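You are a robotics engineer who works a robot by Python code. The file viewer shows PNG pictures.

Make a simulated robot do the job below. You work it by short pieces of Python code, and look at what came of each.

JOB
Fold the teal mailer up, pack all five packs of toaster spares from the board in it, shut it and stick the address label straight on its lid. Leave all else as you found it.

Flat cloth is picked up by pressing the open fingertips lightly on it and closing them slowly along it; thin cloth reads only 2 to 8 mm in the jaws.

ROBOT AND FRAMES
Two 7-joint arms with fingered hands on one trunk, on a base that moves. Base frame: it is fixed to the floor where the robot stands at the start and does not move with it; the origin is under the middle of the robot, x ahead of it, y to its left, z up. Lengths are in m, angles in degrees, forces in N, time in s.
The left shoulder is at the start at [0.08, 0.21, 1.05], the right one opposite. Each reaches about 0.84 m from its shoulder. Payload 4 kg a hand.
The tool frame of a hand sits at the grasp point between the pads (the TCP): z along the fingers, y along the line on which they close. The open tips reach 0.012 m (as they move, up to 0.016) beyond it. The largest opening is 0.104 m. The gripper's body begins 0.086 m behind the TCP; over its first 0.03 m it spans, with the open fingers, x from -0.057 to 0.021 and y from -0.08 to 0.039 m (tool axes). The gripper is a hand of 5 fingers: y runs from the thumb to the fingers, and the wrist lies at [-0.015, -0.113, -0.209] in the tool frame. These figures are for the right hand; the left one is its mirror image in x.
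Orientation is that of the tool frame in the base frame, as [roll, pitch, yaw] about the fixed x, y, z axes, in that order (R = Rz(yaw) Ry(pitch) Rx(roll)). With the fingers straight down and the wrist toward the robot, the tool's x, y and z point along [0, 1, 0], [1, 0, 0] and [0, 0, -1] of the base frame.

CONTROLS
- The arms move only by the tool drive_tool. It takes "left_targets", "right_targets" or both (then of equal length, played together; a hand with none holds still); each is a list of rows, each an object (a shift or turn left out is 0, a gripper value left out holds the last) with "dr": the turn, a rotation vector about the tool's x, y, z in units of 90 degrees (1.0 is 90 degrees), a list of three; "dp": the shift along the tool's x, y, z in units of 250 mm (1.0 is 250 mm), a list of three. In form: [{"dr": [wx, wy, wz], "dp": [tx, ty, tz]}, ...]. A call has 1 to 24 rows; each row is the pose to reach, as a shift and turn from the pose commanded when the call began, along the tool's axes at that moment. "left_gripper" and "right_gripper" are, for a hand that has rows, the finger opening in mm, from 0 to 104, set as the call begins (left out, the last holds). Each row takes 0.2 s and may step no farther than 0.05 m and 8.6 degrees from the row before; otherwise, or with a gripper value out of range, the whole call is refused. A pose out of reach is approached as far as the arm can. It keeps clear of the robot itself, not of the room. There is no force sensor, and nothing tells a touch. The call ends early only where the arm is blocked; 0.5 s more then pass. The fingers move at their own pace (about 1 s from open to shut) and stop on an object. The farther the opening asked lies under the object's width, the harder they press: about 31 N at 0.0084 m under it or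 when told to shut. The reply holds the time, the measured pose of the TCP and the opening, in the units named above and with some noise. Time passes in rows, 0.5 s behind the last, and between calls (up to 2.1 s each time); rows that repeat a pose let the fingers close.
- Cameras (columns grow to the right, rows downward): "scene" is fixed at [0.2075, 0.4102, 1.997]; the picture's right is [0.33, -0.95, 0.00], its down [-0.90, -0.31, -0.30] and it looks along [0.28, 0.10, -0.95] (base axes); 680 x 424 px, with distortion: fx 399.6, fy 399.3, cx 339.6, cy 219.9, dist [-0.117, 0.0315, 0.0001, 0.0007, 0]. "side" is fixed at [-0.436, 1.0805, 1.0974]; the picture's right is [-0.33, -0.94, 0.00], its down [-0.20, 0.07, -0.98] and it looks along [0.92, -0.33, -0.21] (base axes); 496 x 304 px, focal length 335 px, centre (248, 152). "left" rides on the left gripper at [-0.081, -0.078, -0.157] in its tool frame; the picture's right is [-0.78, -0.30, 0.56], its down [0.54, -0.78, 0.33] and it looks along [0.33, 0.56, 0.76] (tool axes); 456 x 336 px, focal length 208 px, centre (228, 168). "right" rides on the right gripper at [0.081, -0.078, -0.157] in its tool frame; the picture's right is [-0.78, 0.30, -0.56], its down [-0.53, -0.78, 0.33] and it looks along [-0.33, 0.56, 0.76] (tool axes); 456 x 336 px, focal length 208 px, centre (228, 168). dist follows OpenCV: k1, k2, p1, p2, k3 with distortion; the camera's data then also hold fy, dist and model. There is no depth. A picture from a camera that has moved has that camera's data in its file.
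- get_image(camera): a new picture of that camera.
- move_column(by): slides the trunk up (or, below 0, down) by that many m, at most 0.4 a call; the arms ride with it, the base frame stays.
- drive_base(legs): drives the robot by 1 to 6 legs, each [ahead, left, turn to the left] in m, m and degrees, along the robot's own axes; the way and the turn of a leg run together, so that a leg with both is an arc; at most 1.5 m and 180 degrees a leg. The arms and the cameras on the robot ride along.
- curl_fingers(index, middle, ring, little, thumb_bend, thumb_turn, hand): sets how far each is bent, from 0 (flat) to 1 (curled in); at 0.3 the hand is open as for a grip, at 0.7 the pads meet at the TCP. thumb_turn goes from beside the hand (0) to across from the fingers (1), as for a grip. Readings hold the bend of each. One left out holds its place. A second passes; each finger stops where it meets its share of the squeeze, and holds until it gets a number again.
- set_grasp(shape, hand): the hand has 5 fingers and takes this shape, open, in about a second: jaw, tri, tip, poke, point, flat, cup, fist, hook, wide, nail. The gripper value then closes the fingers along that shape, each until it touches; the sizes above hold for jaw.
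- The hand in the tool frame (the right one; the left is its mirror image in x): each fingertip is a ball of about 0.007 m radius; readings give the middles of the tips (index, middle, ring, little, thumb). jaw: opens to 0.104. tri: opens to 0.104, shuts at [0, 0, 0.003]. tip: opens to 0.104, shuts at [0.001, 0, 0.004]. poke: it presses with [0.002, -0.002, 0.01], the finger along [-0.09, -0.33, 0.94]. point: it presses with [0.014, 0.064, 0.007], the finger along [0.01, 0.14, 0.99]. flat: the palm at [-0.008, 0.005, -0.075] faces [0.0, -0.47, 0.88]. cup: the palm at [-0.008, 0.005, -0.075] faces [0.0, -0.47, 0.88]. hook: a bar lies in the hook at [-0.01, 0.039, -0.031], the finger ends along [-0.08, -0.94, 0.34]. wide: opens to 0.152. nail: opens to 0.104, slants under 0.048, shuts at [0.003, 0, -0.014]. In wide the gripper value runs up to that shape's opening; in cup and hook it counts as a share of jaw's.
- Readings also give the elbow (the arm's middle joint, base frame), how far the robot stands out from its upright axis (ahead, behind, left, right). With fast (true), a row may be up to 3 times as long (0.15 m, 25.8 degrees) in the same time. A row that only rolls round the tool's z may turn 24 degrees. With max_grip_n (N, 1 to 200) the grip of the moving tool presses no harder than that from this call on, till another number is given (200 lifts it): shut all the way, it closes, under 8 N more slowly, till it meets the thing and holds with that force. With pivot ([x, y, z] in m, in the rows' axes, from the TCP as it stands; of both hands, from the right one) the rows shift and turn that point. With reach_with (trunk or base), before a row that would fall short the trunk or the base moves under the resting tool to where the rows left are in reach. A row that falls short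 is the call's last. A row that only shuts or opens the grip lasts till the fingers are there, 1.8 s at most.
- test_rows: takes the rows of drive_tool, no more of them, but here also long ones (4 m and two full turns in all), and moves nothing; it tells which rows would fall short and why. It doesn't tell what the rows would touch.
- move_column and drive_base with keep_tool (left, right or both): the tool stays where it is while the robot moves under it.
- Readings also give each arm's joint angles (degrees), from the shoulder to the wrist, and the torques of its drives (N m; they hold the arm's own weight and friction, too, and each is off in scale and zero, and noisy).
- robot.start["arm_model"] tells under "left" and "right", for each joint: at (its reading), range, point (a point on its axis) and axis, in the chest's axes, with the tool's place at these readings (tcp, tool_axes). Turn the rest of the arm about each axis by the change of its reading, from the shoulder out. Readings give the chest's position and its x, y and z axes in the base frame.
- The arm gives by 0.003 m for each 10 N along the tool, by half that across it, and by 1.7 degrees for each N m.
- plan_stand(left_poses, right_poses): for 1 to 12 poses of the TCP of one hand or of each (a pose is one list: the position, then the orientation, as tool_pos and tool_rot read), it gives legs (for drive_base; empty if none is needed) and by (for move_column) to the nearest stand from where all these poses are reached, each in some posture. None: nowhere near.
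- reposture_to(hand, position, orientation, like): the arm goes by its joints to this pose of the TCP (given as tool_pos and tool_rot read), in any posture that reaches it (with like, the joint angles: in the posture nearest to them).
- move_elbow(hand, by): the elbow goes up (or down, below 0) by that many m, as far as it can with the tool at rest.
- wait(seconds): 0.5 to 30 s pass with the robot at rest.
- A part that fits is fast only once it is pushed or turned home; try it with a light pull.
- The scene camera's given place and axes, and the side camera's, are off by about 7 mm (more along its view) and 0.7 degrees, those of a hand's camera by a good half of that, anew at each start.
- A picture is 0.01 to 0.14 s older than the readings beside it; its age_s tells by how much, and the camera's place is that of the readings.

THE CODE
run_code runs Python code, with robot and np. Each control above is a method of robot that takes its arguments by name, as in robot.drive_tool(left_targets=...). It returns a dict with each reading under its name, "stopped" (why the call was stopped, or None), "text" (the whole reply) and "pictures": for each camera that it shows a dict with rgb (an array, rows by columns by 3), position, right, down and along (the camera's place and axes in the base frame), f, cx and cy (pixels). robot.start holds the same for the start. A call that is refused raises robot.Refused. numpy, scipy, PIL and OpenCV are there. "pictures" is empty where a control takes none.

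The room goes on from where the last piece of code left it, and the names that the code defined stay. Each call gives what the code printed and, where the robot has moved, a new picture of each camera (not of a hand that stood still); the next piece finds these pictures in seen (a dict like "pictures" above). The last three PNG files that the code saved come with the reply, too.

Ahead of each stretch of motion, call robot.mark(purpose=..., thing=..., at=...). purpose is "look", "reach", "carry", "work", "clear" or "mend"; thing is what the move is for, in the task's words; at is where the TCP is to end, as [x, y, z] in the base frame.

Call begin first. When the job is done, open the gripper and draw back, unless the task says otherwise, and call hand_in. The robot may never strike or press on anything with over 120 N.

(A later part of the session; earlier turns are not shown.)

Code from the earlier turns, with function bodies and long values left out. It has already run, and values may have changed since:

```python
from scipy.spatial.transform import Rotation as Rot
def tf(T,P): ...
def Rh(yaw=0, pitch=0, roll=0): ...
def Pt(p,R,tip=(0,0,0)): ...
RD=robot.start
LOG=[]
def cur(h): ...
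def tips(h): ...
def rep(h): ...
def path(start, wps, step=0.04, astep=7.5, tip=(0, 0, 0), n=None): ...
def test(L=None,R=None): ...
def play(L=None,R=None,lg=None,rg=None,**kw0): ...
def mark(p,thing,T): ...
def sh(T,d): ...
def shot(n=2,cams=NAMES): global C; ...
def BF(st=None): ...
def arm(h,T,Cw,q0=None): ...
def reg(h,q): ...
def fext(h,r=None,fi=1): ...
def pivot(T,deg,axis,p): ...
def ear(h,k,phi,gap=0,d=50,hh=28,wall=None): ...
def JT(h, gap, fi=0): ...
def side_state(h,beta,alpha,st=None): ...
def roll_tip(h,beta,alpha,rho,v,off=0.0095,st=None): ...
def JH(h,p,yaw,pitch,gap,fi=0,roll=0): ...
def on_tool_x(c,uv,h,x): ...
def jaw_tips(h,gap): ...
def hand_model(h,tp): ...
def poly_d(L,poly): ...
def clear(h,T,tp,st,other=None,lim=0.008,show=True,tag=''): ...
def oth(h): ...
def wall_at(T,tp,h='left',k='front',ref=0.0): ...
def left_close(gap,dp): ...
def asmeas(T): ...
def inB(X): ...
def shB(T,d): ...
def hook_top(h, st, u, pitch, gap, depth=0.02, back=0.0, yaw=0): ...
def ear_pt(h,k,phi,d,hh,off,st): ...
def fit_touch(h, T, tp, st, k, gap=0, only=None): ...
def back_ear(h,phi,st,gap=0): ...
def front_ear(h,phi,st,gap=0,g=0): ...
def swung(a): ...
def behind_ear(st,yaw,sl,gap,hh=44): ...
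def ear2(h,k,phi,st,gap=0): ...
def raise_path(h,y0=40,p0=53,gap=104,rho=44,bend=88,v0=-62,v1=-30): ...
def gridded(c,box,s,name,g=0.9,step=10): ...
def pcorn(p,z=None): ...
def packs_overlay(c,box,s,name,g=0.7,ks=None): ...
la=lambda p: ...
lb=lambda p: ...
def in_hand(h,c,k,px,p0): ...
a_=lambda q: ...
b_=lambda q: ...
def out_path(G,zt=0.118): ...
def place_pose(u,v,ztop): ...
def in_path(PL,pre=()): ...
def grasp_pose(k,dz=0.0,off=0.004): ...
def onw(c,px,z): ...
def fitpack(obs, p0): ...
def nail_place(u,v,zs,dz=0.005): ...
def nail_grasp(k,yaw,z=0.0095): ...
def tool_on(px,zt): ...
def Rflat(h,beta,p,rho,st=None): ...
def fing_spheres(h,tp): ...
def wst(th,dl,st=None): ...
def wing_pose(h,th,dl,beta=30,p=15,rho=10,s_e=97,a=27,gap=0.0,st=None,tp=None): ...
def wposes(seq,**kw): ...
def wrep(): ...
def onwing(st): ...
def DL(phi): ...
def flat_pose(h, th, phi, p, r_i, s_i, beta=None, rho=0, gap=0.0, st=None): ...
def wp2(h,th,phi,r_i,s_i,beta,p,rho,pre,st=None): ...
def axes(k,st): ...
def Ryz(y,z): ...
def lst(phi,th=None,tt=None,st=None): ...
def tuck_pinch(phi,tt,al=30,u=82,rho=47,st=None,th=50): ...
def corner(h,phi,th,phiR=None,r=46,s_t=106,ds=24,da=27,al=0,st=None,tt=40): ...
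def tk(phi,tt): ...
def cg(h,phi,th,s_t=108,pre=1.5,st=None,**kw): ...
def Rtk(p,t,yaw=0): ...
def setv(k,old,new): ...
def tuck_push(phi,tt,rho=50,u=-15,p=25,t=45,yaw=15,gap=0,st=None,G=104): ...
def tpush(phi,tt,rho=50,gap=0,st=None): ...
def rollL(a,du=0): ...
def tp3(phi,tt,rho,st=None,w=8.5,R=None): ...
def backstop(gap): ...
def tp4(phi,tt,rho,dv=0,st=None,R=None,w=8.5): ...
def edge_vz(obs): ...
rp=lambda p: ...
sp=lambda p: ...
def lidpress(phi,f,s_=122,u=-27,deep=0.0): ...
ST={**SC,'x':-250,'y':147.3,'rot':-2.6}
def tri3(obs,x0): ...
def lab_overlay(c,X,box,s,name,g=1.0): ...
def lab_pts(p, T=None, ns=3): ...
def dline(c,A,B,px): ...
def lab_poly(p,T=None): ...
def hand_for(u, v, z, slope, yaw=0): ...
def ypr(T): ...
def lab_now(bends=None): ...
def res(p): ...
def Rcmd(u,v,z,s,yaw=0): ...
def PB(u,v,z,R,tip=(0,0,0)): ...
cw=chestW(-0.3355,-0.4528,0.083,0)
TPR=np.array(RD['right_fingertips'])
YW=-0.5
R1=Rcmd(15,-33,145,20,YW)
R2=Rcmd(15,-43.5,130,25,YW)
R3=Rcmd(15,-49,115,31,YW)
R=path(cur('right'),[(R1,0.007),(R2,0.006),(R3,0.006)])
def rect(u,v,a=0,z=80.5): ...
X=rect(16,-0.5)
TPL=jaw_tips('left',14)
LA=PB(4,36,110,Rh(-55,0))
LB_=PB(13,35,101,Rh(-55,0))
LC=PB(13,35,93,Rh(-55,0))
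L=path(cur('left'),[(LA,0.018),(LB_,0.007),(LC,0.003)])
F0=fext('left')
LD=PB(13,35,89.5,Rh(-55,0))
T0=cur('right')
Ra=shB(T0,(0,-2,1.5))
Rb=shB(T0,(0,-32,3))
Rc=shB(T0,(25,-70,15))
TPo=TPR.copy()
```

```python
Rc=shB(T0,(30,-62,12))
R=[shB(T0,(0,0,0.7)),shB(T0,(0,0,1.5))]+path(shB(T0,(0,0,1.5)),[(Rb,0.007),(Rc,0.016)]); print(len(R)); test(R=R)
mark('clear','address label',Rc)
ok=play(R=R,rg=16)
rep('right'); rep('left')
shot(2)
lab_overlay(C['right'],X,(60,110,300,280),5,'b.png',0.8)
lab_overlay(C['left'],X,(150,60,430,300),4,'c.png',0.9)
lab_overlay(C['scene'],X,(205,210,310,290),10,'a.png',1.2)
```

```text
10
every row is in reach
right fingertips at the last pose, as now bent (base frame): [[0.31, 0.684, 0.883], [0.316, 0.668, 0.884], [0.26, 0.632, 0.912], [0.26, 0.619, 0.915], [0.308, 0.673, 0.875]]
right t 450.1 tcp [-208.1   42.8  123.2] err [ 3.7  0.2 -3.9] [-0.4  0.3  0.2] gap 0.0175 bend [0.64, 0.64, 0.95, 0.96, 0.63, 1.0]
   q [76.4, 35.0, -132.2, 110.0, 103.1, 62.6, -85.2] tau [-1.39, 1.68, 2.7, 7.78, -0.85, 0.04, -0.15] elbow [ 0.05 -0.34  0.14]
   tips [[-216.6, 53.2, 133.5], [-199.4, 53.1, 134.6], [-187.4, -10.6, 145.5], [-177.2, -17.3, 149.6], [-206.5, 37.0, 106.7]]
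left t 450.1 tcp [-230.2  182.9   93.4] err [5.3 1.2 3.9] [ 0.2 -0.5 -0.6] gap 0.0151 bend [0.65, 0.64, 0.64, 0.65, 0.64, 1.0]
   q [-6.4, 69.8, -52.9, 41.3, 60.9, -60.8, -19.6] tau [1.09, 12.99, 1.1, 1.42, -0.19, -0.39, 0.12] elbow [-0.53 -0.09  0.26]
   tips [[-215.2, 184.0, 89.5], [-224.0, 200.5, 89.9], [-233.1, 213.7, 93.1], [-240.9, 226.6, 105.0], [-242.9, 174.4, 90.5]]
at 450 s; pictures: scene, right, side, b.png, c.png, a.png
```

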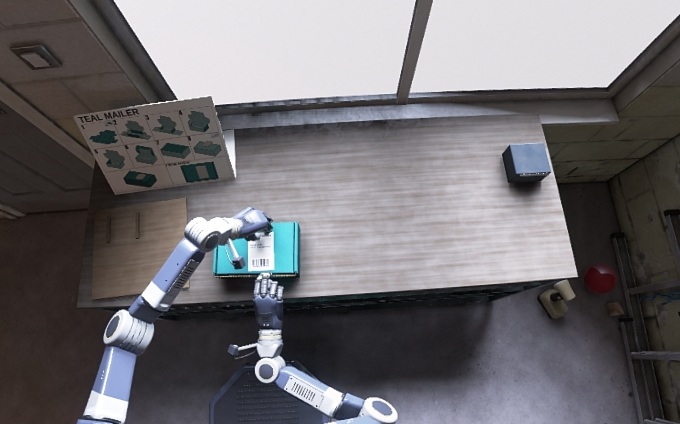

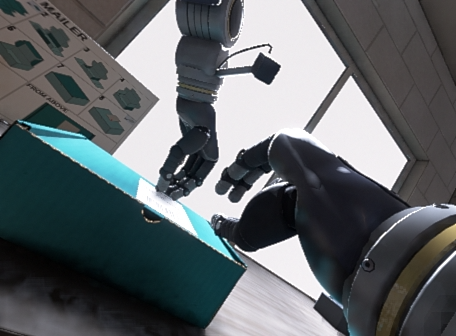

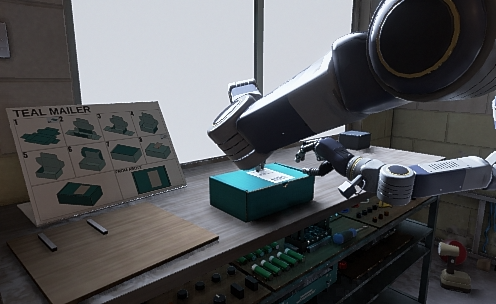

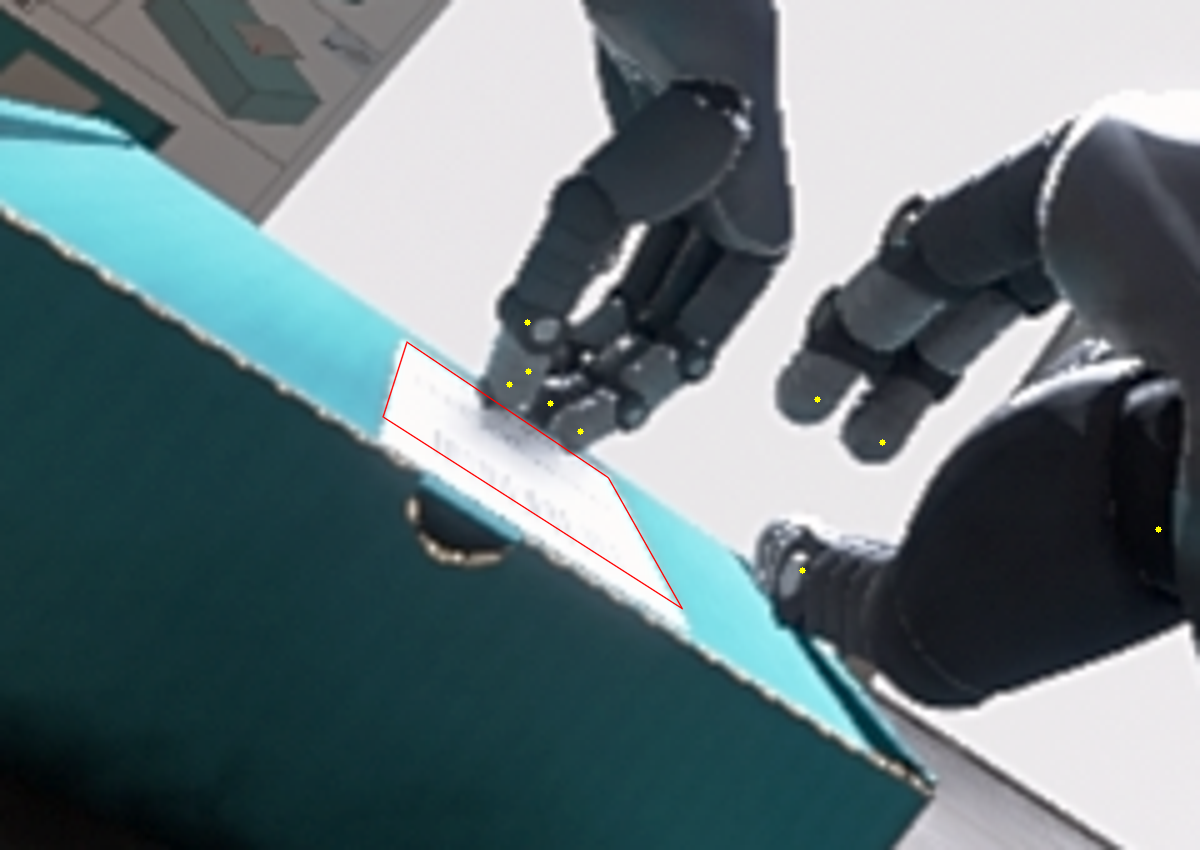

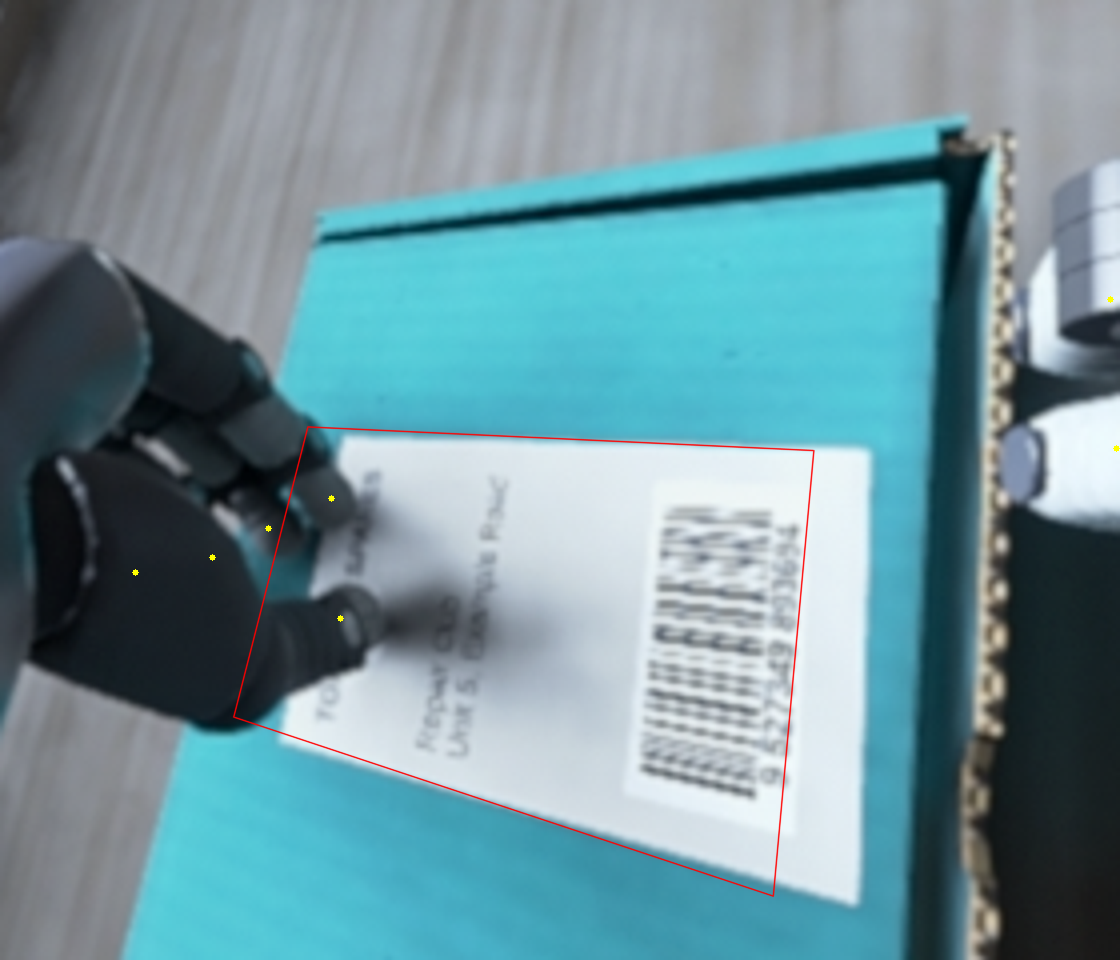

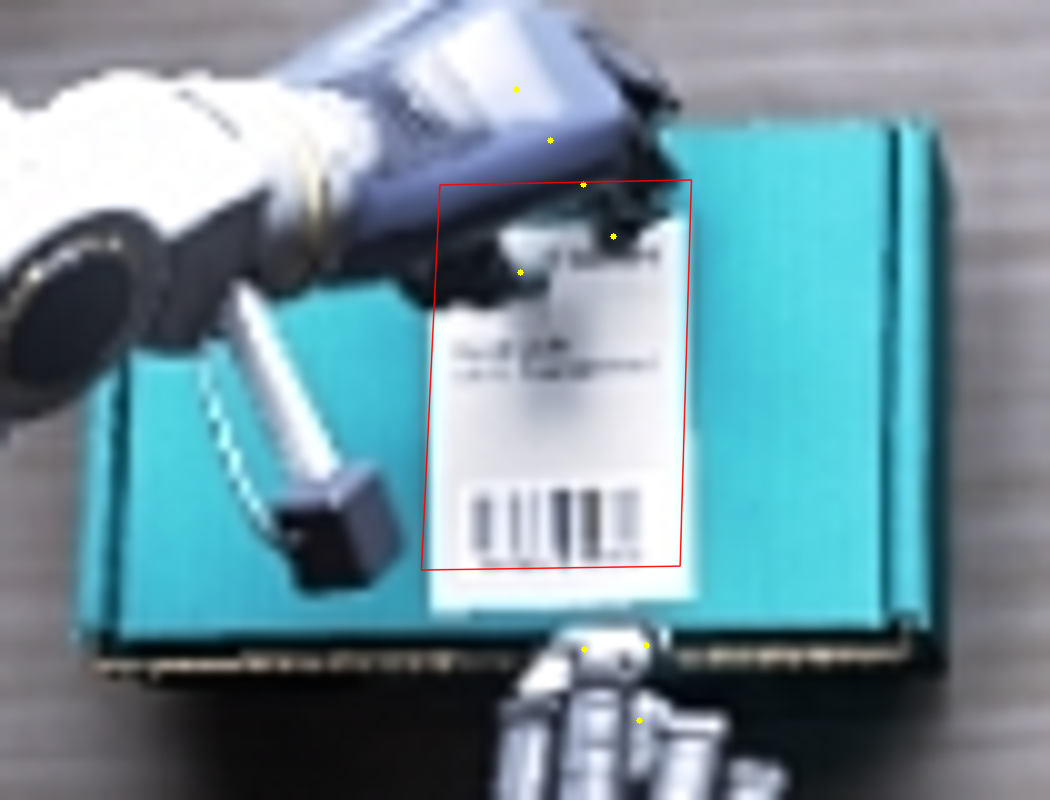

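```python
shot(4)
for px in[(236.3,168.8),(367.8,172.3),(365,286.8),(220,245.5)]: print('left',px,inB(onw(C['left'],px,0.0805)))
for px in[(229,113),(386,105.3),(376.5,290),(181,298),(391.5,89)]: print('lid',px,inB(onw(C['left'],px,0.080)))
for px in[(248,271.2),(274.6,270),(273.2,231.5)]: print('scene',px,inB(onw(C['scene'],px,0.0805)))
print(fext('left'))
gridded(C['left'],(205,150,385,300),6,'c.png',0.9)
gridded(C['right'],(125,155,215,250),11,'b.png',1.2)
gridded(C['side'],(230,155,310,200),13,'a.png',1.0)
for r in LOG[-3:]: print({k:r[k] for k in r if k in('time_s','chest position','chest z axis','left_tool_pos','right_tool_pos')})
```

```text
left (236.3, 168.8) [[52.1 45.1 80.5]]
left (367.8, 172.3) [[ 54.7 -67.8  80.5]]
left (365, 286.8) [[-19.6 -70.6  80.5]]
left (220, 245.5) [[-24.1  42.6  80.5]]
lid (229, 113) [[122.7  75.7  80. ]]
lid (386, 105.3) [[108.9 -76.1  80. ]]
lid (376.5, 290) [[-19.4 -76.3  80. ]]
lid (181, 298) [[-80.4  73.   80. ]]
lid (391.5, 89) [[122.9 -79.   80. ]]
scene (248, 271.2) [[-18.8 -71.6  80.5]]
scene (274.6, 270) [[ 59.1 -69.2  80.5]]
scene (273.2, 231.5) [[51.7 47.  80.5]]
[4.  2.3 2.3]
{'time_s': 445.1, 'left_tool_pos': [0.4285, 0.7494, 0.8512], 'right_tool_pos': [0.3577, 0.7239, 0.8702], 'chest position': [-0.195, 0.599, 1.1288]}
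{'time_s': 446.0, 'left_tool_pos': [0.4283, 0.7493, 0.8509], 'right_tool_pos': [0.3577, 0.7236, 0.8703], 'chest position': [-0.1948, 0.5984, 1.1284]}
{'time_s': 450.1, 'left_tool_pos': [0.4295, 0.7489, 0.8524], 'right_tool_pos': [0.3091, 0.6739, 0.8822], 'chest position': [-0.1944, 0.5981, 1.1283]}
at 450 s; pictures: c.png, b.png, a.png
```

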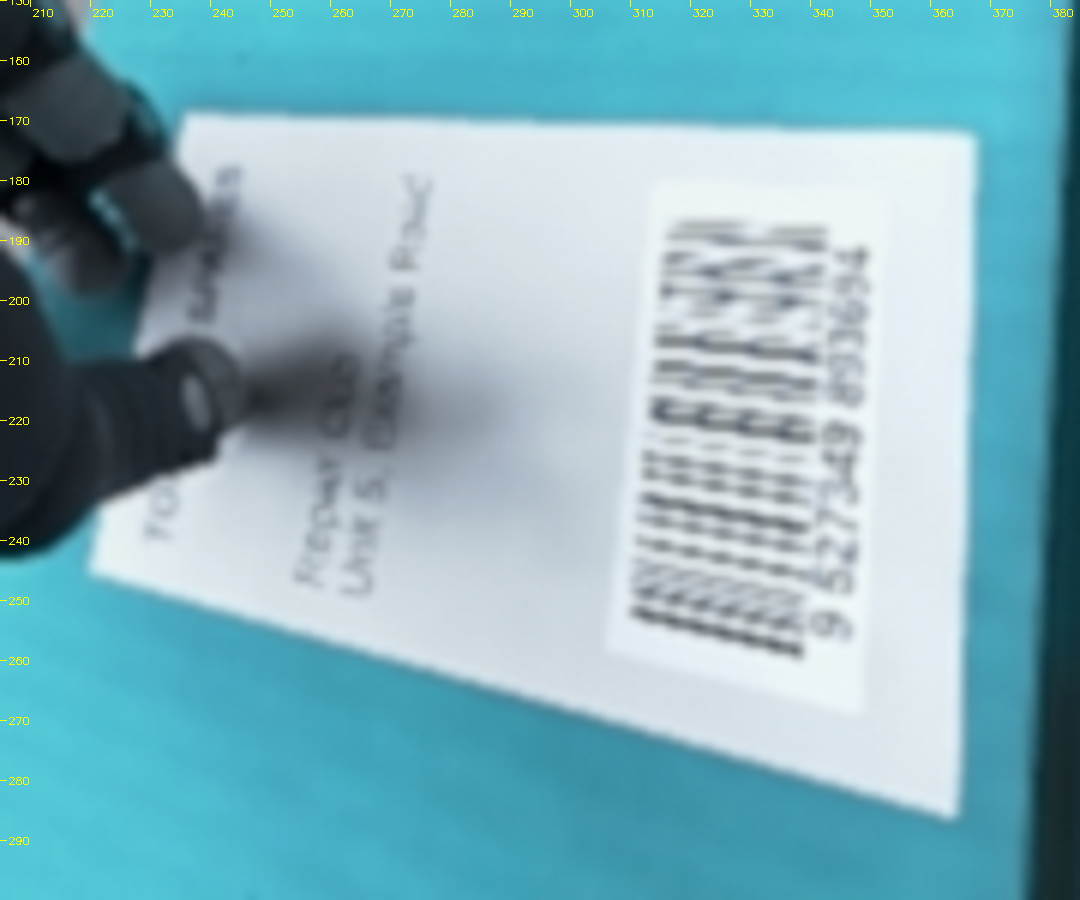

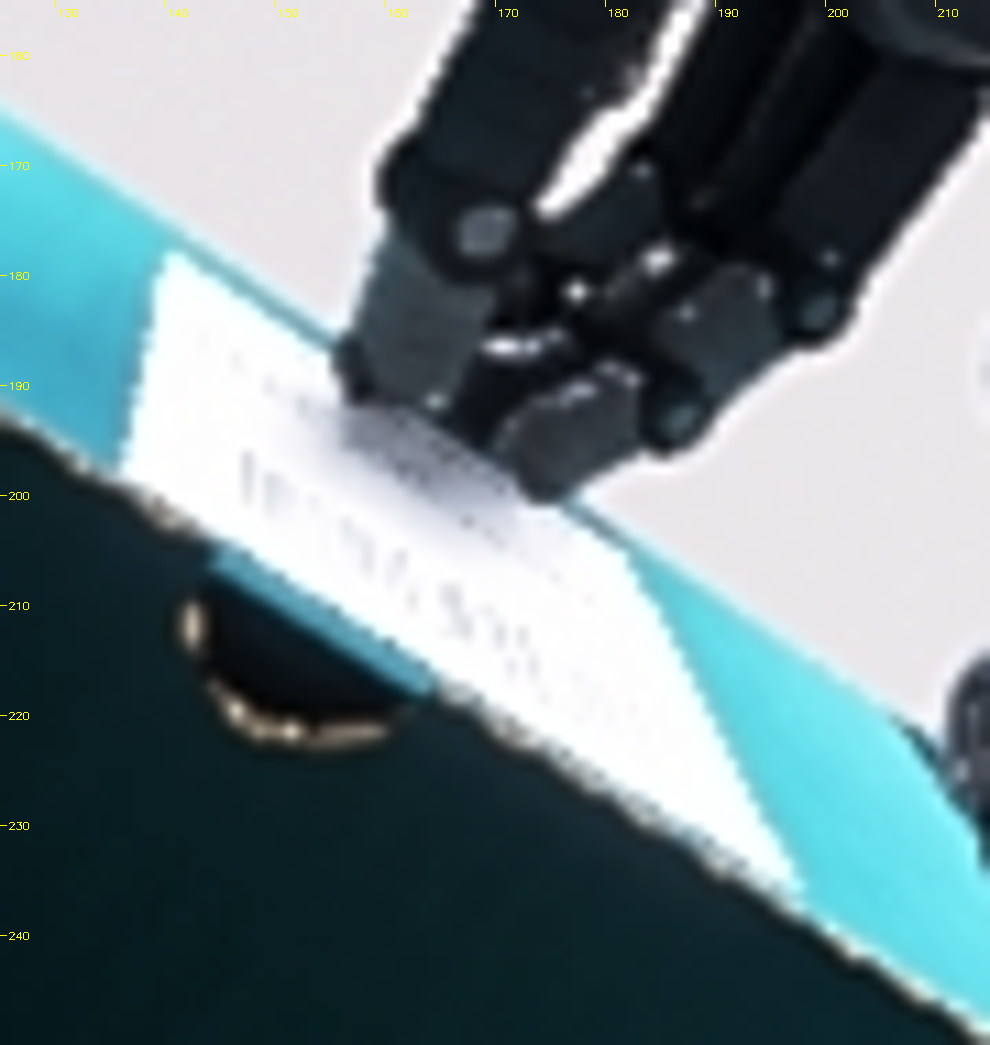

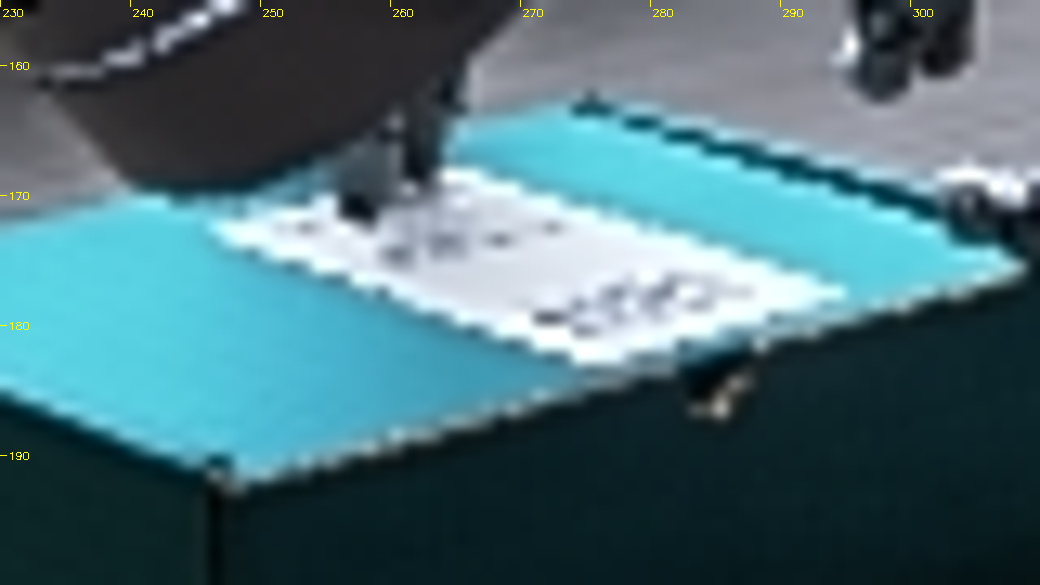

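```python
LE=PB(14.5,47,89.5,Rh(-56.5,0))
L=path(cur('left'),[(LE,0.003)]); test(L=L)
mark('work','address label',LE)
ok=play(L=L)
rep('left'); print(fext('left'), inB(tips('left')))
shot(4)
X2=rect(15.8,-12.7,1.9)
lab_overlay(C['right'],X2,(60,110,300,280),5,'b.png',0.8)
lab_overlay(C['left'],X2,(150,60,430,320),4,'c.png',0.9)
lab_overlay(C['scene'],X2,(205,210,310,290),10,'a.png',1.2)
```

```text
every row is in reach
left fingertips at the last pose, as now bent (base frame): [[0.447, 0.74, 0.844], [0.458, 0.753, 0.844], [0.467, 0.767, 0.848], [0.477, 0.78, 0.86], [0.427, 0.761, 0.845]]
left t 451.6 tcp [-228.   192.6   93.5] err [ 5.4 -1.   4. ] [-0.3 -0.2 -0.2] gap 0.0124 bend [0.64, 0.65, 0.64, 0.65, 0.65, 1.0]
   q [-9.2, 72.2, -51.3, 33.9, 63.2, -60.4, -24.9] tau [0.8, 13.94, 1.2, 1.19, -0.44, 0.79, -0.08] elbow [-0.51 -0.09  0.26]
   tips [[-212.7, 195.1, 89.1], [-221.6, 209.6, 89.5], [-230.3, 223.5, 92.9], [-237.9, 236.6, 104.7], [-240.5, 183.6, 90.0]]
[ 0.7 -3.   3.8] [[ 35.1  49.4  89.1]
 [ 25.6  63.5  89.5]
 [ 16.2  77.   92.9]
 [  8.1  89.8 104.7]
 [  7.8  36.7  90. ]]
at 452 s; pictures: scene, left, side, b.png, c.png, a.png
```

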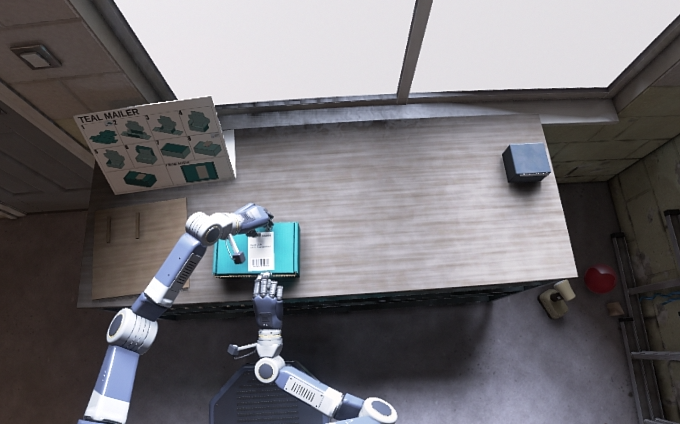

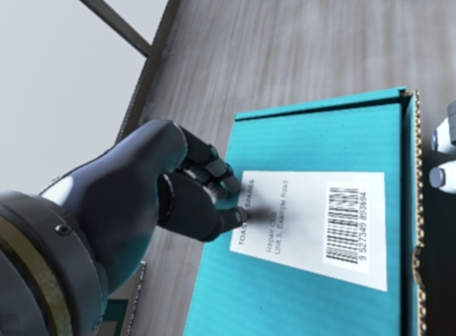

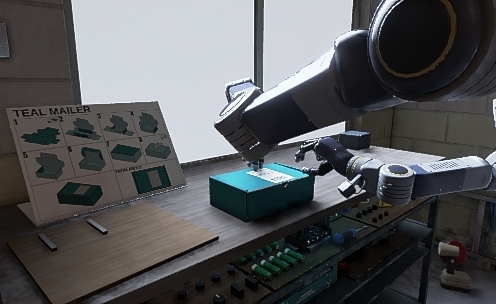

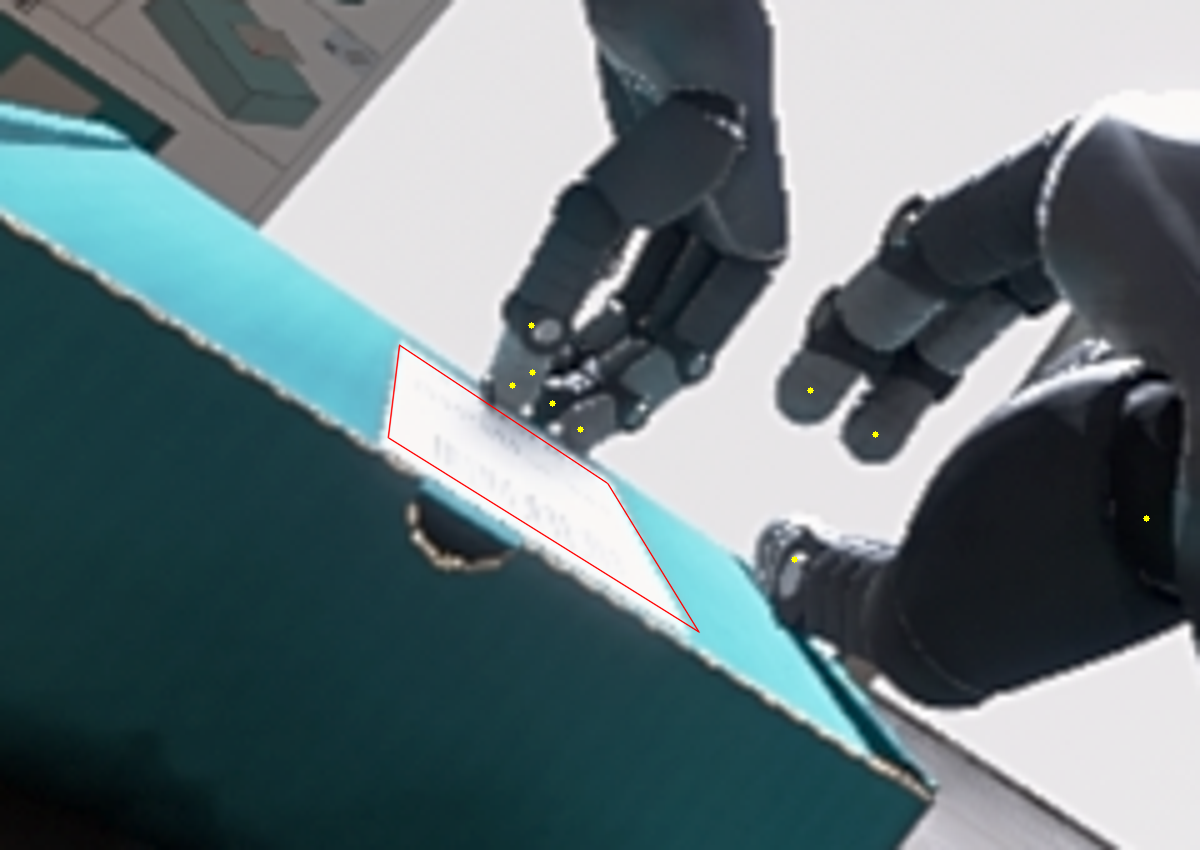

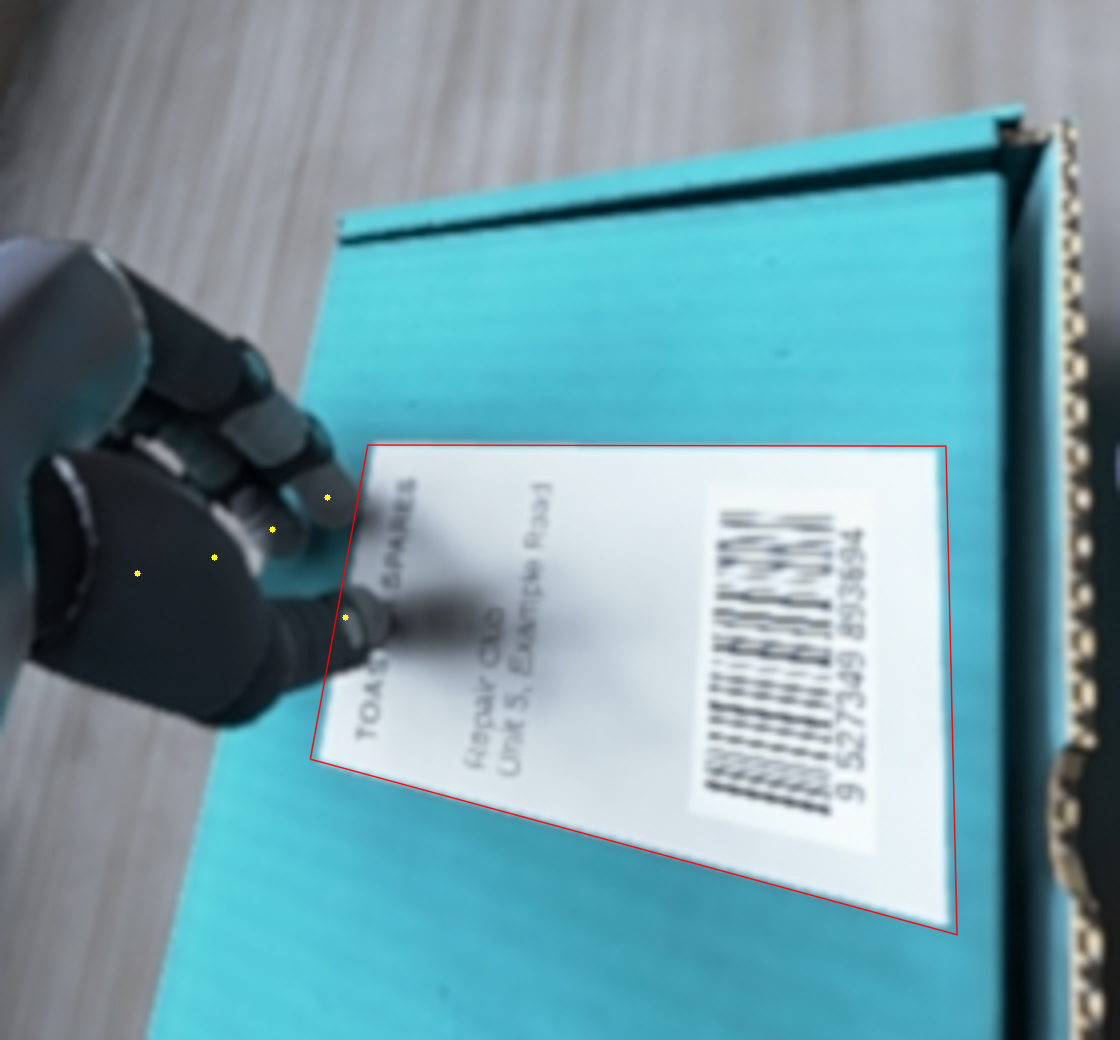

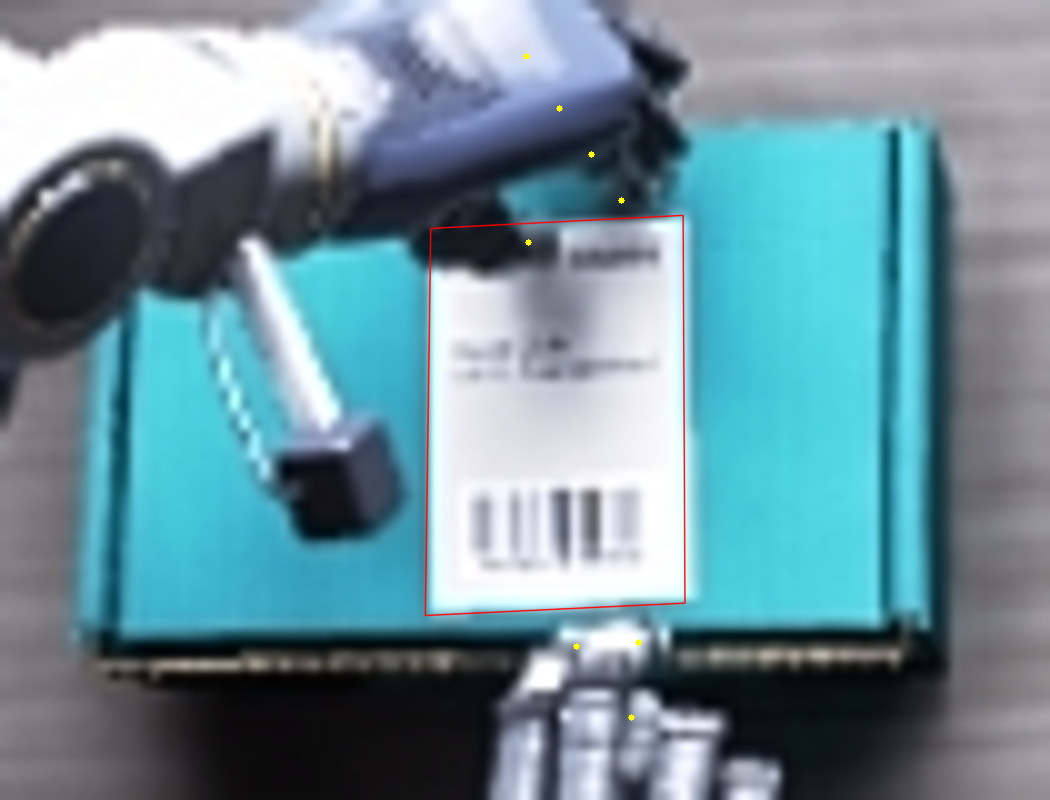

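```python
def LPs(u,v,z,yaw): return PB(u-4.5,v,z,Rh(yaw,1.2))
A0=shB(cur('left'),(1,-8,14)); A1=LPs(32,-54,104,-72); A2=LPs(34,-60,95,-72); A3=LPs(34,-60,89.5,-72); A4=LPs(33,36,89.5,-60)
L1=path(cur('left'),[(A0,0.009),(A1,0.022),(A2,0.007),(A3,0.003)])
RF=Pt((-0.04,0.01,0.20),Rh(3,58,-4))
R=path(cur('right'),[(shB(cur('right'),(35,-15,28)),0.018),(RF,0.028)],n=len(L1)-1)
print(len(L1)); test(L1,R)
TPL=np.array(RD['left_fingertips']); TPo=np.array(RD['right_fingertips'])
for i,(Tl,Tr) in enumerate(zip(L1,R)):
    if i%2==0: clear('left',Tl,TPL,ST,('right',Tr,TPo),0.04,True,'L%d'%i)
for T in(A3,A4): print(inB(tf(sh(T,(0.0045,0,0.003)),TPL)))
q=RD['left_joint angles']
for T in(A3,A4,LPs(-2,45,89.5,-60),LPs(-2,-58,89.5,-72)): q=arm('left',T,cw,q)
```

```text
10
every row is in reach
left fingertips at the last pose, as now bent (base frame): [[0.349, 0.687, 0.845], [0.362, 0.698, 0.845], [0.375, 0.708, 0.849], [0.387, 0.718, 0.861], [0.334, 0.712, 0.845]]
right fingertips at the last pose, as now bent (base frame): [[0.354, 0.515, 0.965], [0.361, 0.499, 0.965], [0.309, 0.461, 0.979], [0.308, 0.449, 0.982], [0.341, 0.5, 0.938]]
L0 back:10(r3) lid:4(t3)
L2 back:28(r2) lid:11(t3)
L4 lid:11(t3) tuck:39(t3)
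L6 front:20(t3) lid:8(t3) tuck:12(t3)
L8 front:12(t3) lid:-1(t3) tuck:4(t3)
[[ 49.5 -60.7  88.4]
 [ 44.1 -44.6  88.9]
 [ 38.5 -29.1  92.4]
 [ 33.8 -14.9 104.3]
 [ 19.9 -65.7  88.7]]
[[ 48.3  38.5  88.4]
 [ 39.7  53.2  88.9]
 [ 31.   67.1  92.4]
 [ 23.5  80.1 104.3]
 [ 20.4  27.4  88.7]]
left [  4.  65. -65.  63.  71. -63. -23.] 0.0 elbow [-0.58 -0.11  0.24] wrist [-0.34  0.06  0.3 ]
left [ -8.  72. -59.  35.  72. -57. -27.] 0.0 elbow [-0.52 -0.09  0.27] wrist [-0.33  0.14  0.3 ]
left [ -3.  72. -59.  37.  74. -59. -31.] 0.0 elbow [-0.55 -0.09  0.27] wrist [-0.36  0.15  0.3 ]
left [ 10.  64. -66.  67.  73. -65. -26.] 0.0 elbow [-0.61 -0.12  0.24] wrist [-0.38  0.07  0.3 ]
at 452 s; pictures: scene, side
```

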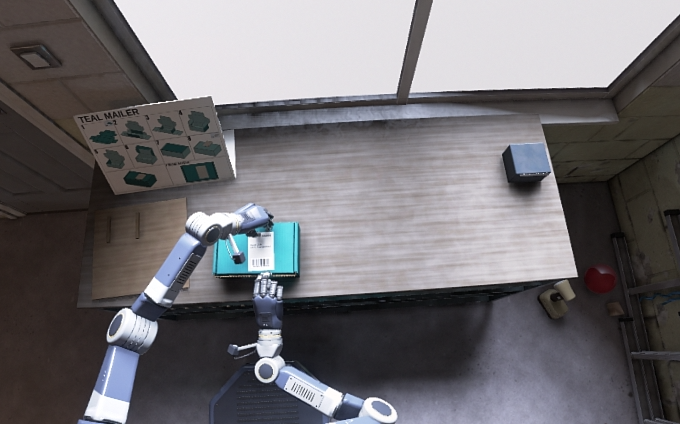

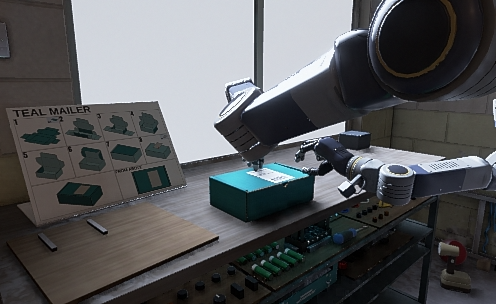

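```python
mark('work','address label',A3)
ok=play(L1,R,rg=50)
rep('left'); print(fext('left'), inB(tips('left'))); rep('right')
shot(2)
lab_overlay(C['right'],X2,(0,60,260,280),4,'b.png',0.8)
lab_overlay(C['left'],X2,(100,60,430,320),3.5,'c.png',0.9)
lab_overlay(C['scene'],X2,(205,210,310,290),10,'a.png',1.2)
```

```text
left t 454.1 tcp [-219.7   86.8   90.4] err [3.5 0.8 0.9] [ 0.1 -0.2 -0.3] gap 0.0147 bend [0.65, 0.65, 0.64, 0.65, 0.64, 1.0]
   q [1.4, 61.8, -57.5, 63.8, 64.7, -67.0, -24.4] tau [0.02, 13.28, 2.91, 2.18, 0.21, 0.43, 0.11] elbow [-0.57 -0.12  0.22]
   tips [[-204.3, 85.1, 86.4], [-208.9, 101.5, 86.9], [-213.7, 117.2, 90.4], [-217.7, 131.7, 102.3], [-232.4, 82.2, 88.2]]
[1.4 0.1 0.3] [[ 48.5 -60.   86.4]
 [ 43.1 -43.9  86.9]
 [ 37.6 -28.4  90.4]
 [ 33.  -14.2 102.3]
 [ 20.5 -64.2  88.2]]
right t 454.1 tcp [-33.7  10.2 196.8] err [ 6.3  0.2 -3.2] [-0.5  0.1  0. ] gap 0.0498 bend [0.51, 0.51, 0.95, 0.96, 0.5, 1.0]
   q [99.4, 78.5, -131.2, 125.9, 111.8, 47.6, -53.1] tau [-1.2, 5.03, 3.61, 4.77, -0.52, 0.74, -0.14] elbow [ 0.17 -0.43  0.32]
   tips [[-42.9, 30.9, 220.7], [-24.8, 30.5, 221.7], [-9.6, -40.8, 221.3], [1.0, -46.8, 225.2], [-33.1, -4.4, 167.1]]
at 454 s; pictures: scene, right, left, side, b.png, c.png, a.png
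```

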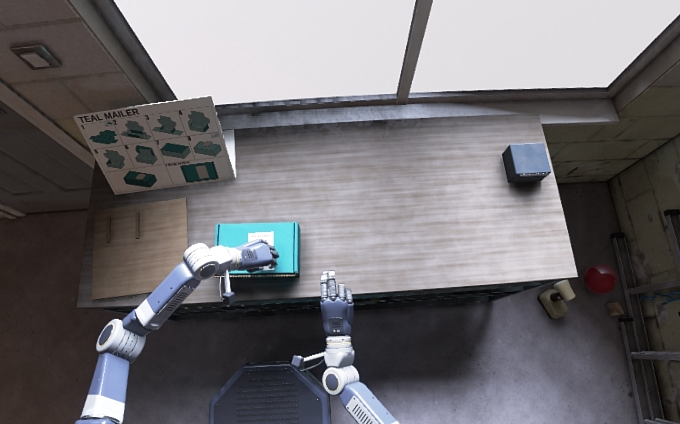

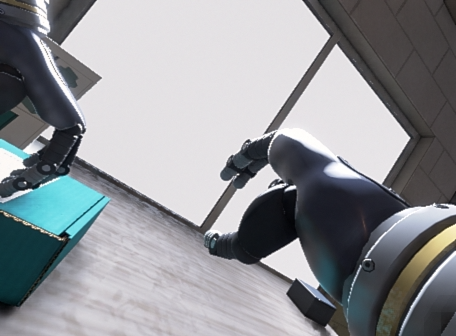

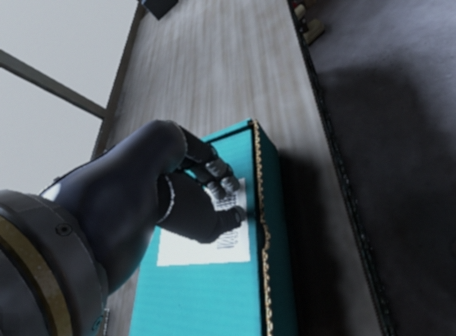

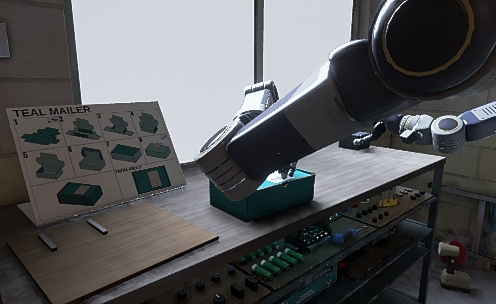

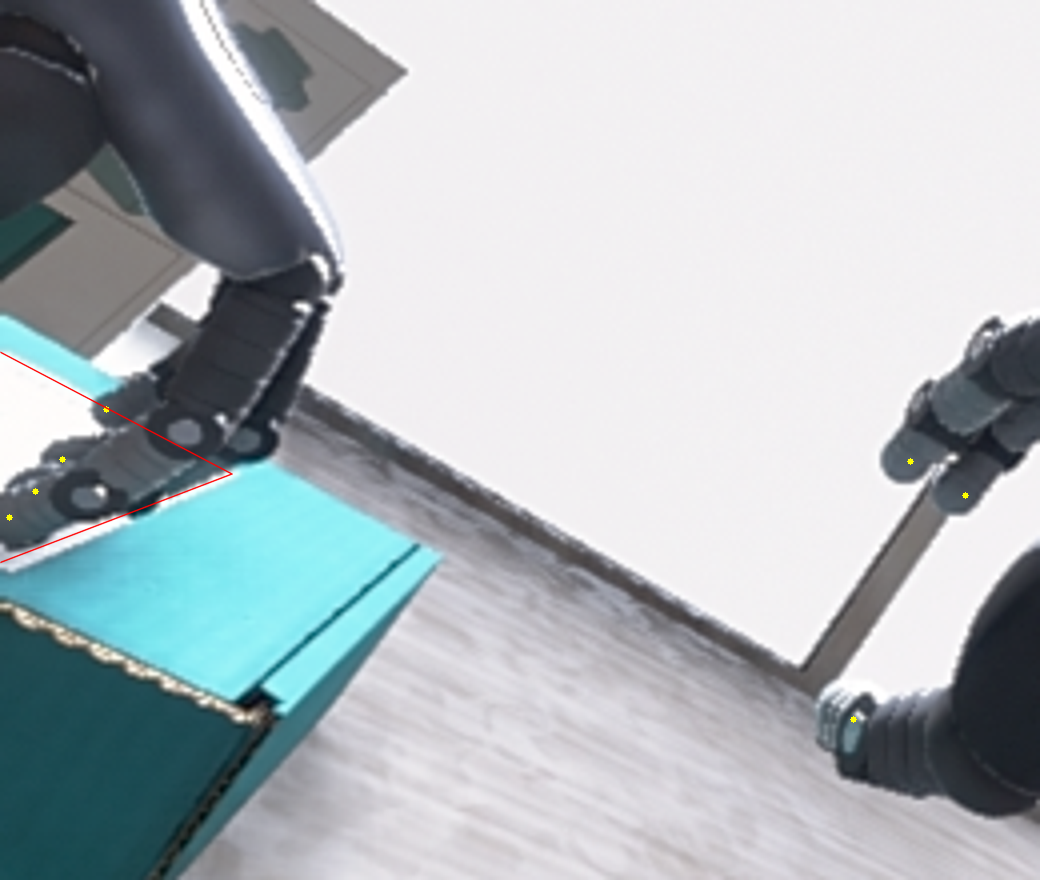

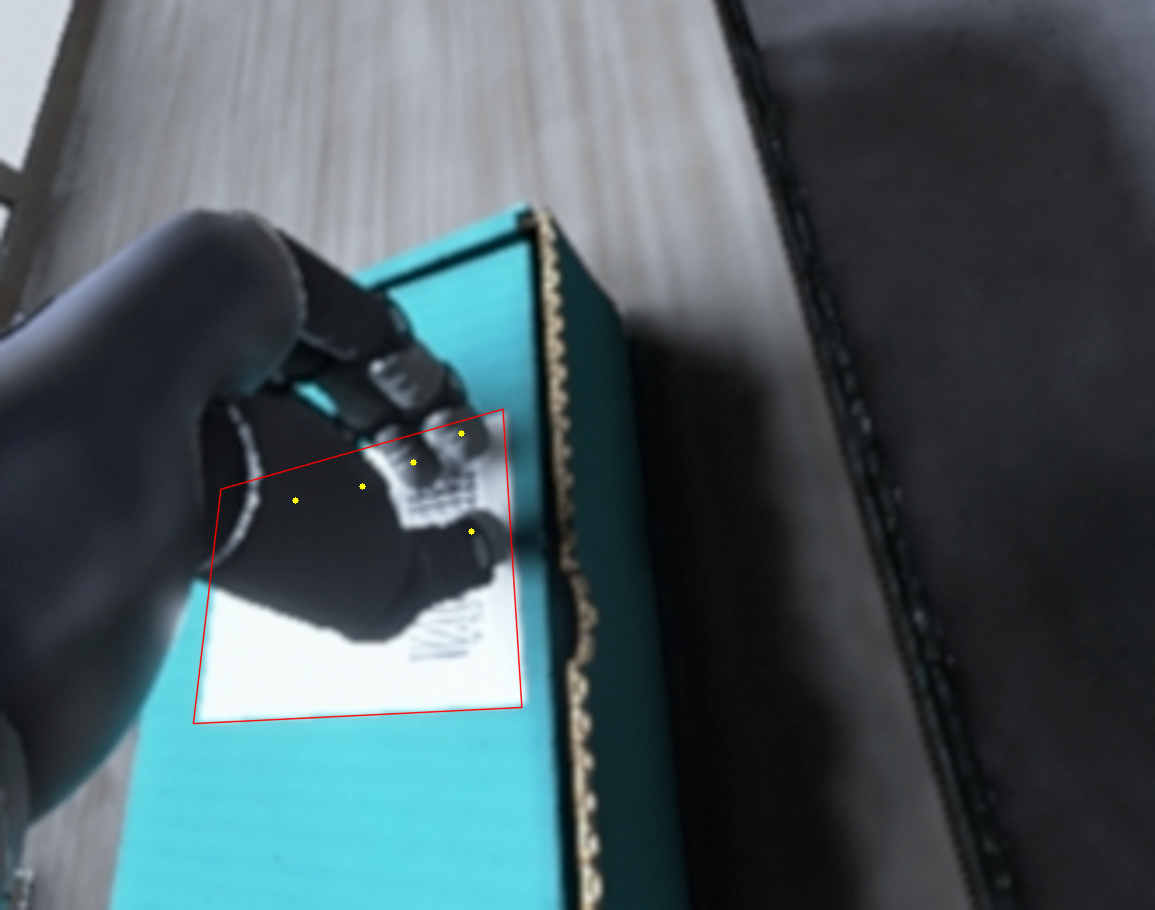

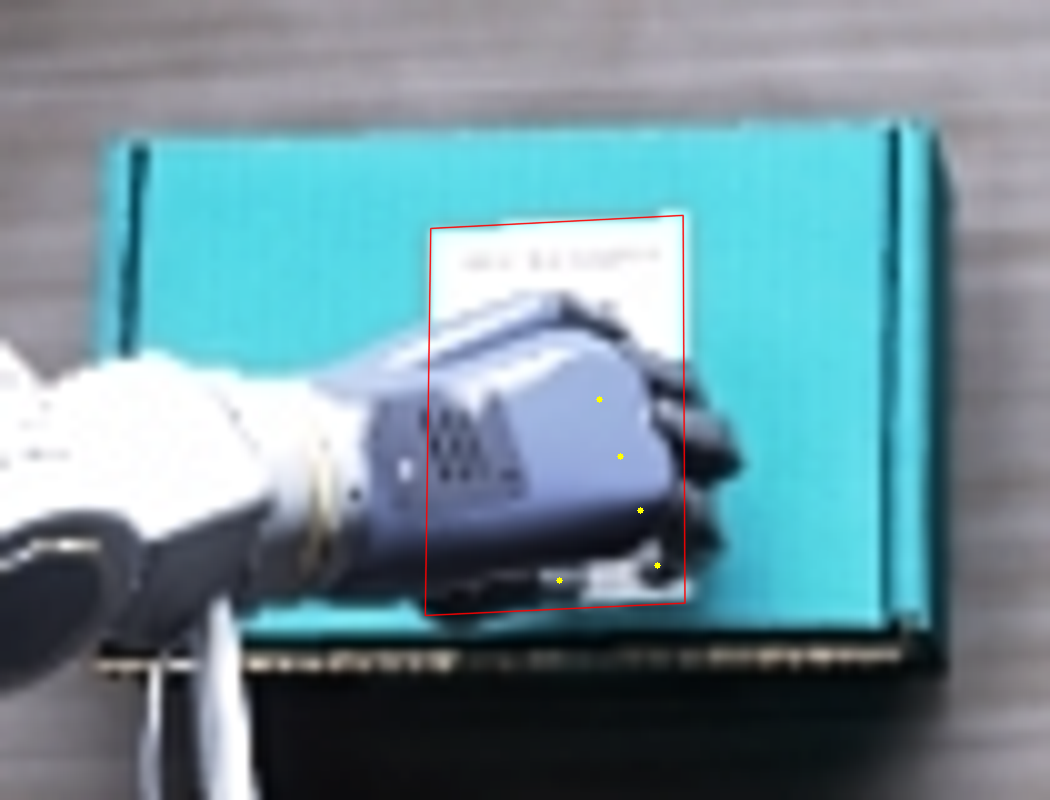

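```python
A3b=LPs(34,-60,87.5,-72); A4=LPs(33,33,89.2,-60)
L=path(cur('left'),[(A3b,0.002),(LPs(34,-54,87.5,-71),0.004),(A4,0.008)]); print(len(L))
mark('work','address label',A4)
ok=play(L=L)
rep('left'); print(fext('left'), inB(tips('left')))
shot(2)
lab_overlay(C['left'],X2,(150,60,430,336),3.5,'c.png',0.9)
lab_overlay(C['scene'],X2,(205,210,310,290),10,'a.png',1.2)
```

```text
14
left t 457.4 tcp [-214.5  178.6   93.8] err [ 5.6 -0.3  4.6] [-0.3 -0.2 -0.5] gap 0.0161 bend [0.65, 0.65, 0.64, 0.65, 0.63, 1.0]
   q [-8.6, 70.6, -52.1, 37.6, 64.9, -60.3, -26.5] tau [0.89, 13.59, 1.34, 1.02, -0.36, 0.58, -0.06] elbow [-0.52 -0.09  0.26]
   tips [[-199.0, 180.1, 89.7], [-206.9, 195.2, 90.1], [-214.8, 209.6, 93.5], [-221.6, 223.1, 105.3], [-228.4, 171.7, 90.8]]
[ 1.2 -2.3  3.8] [[ 49.5  35.1  89.7]
 [ 40.9  49.8  90.1]
 [ 32.4  63.8  93.5]
 [ 24.9  77.  105.3]
 [ 20.4  25.4  90.8]]
at 457 s; pictures: scene, left, side, c.png, a.png
```

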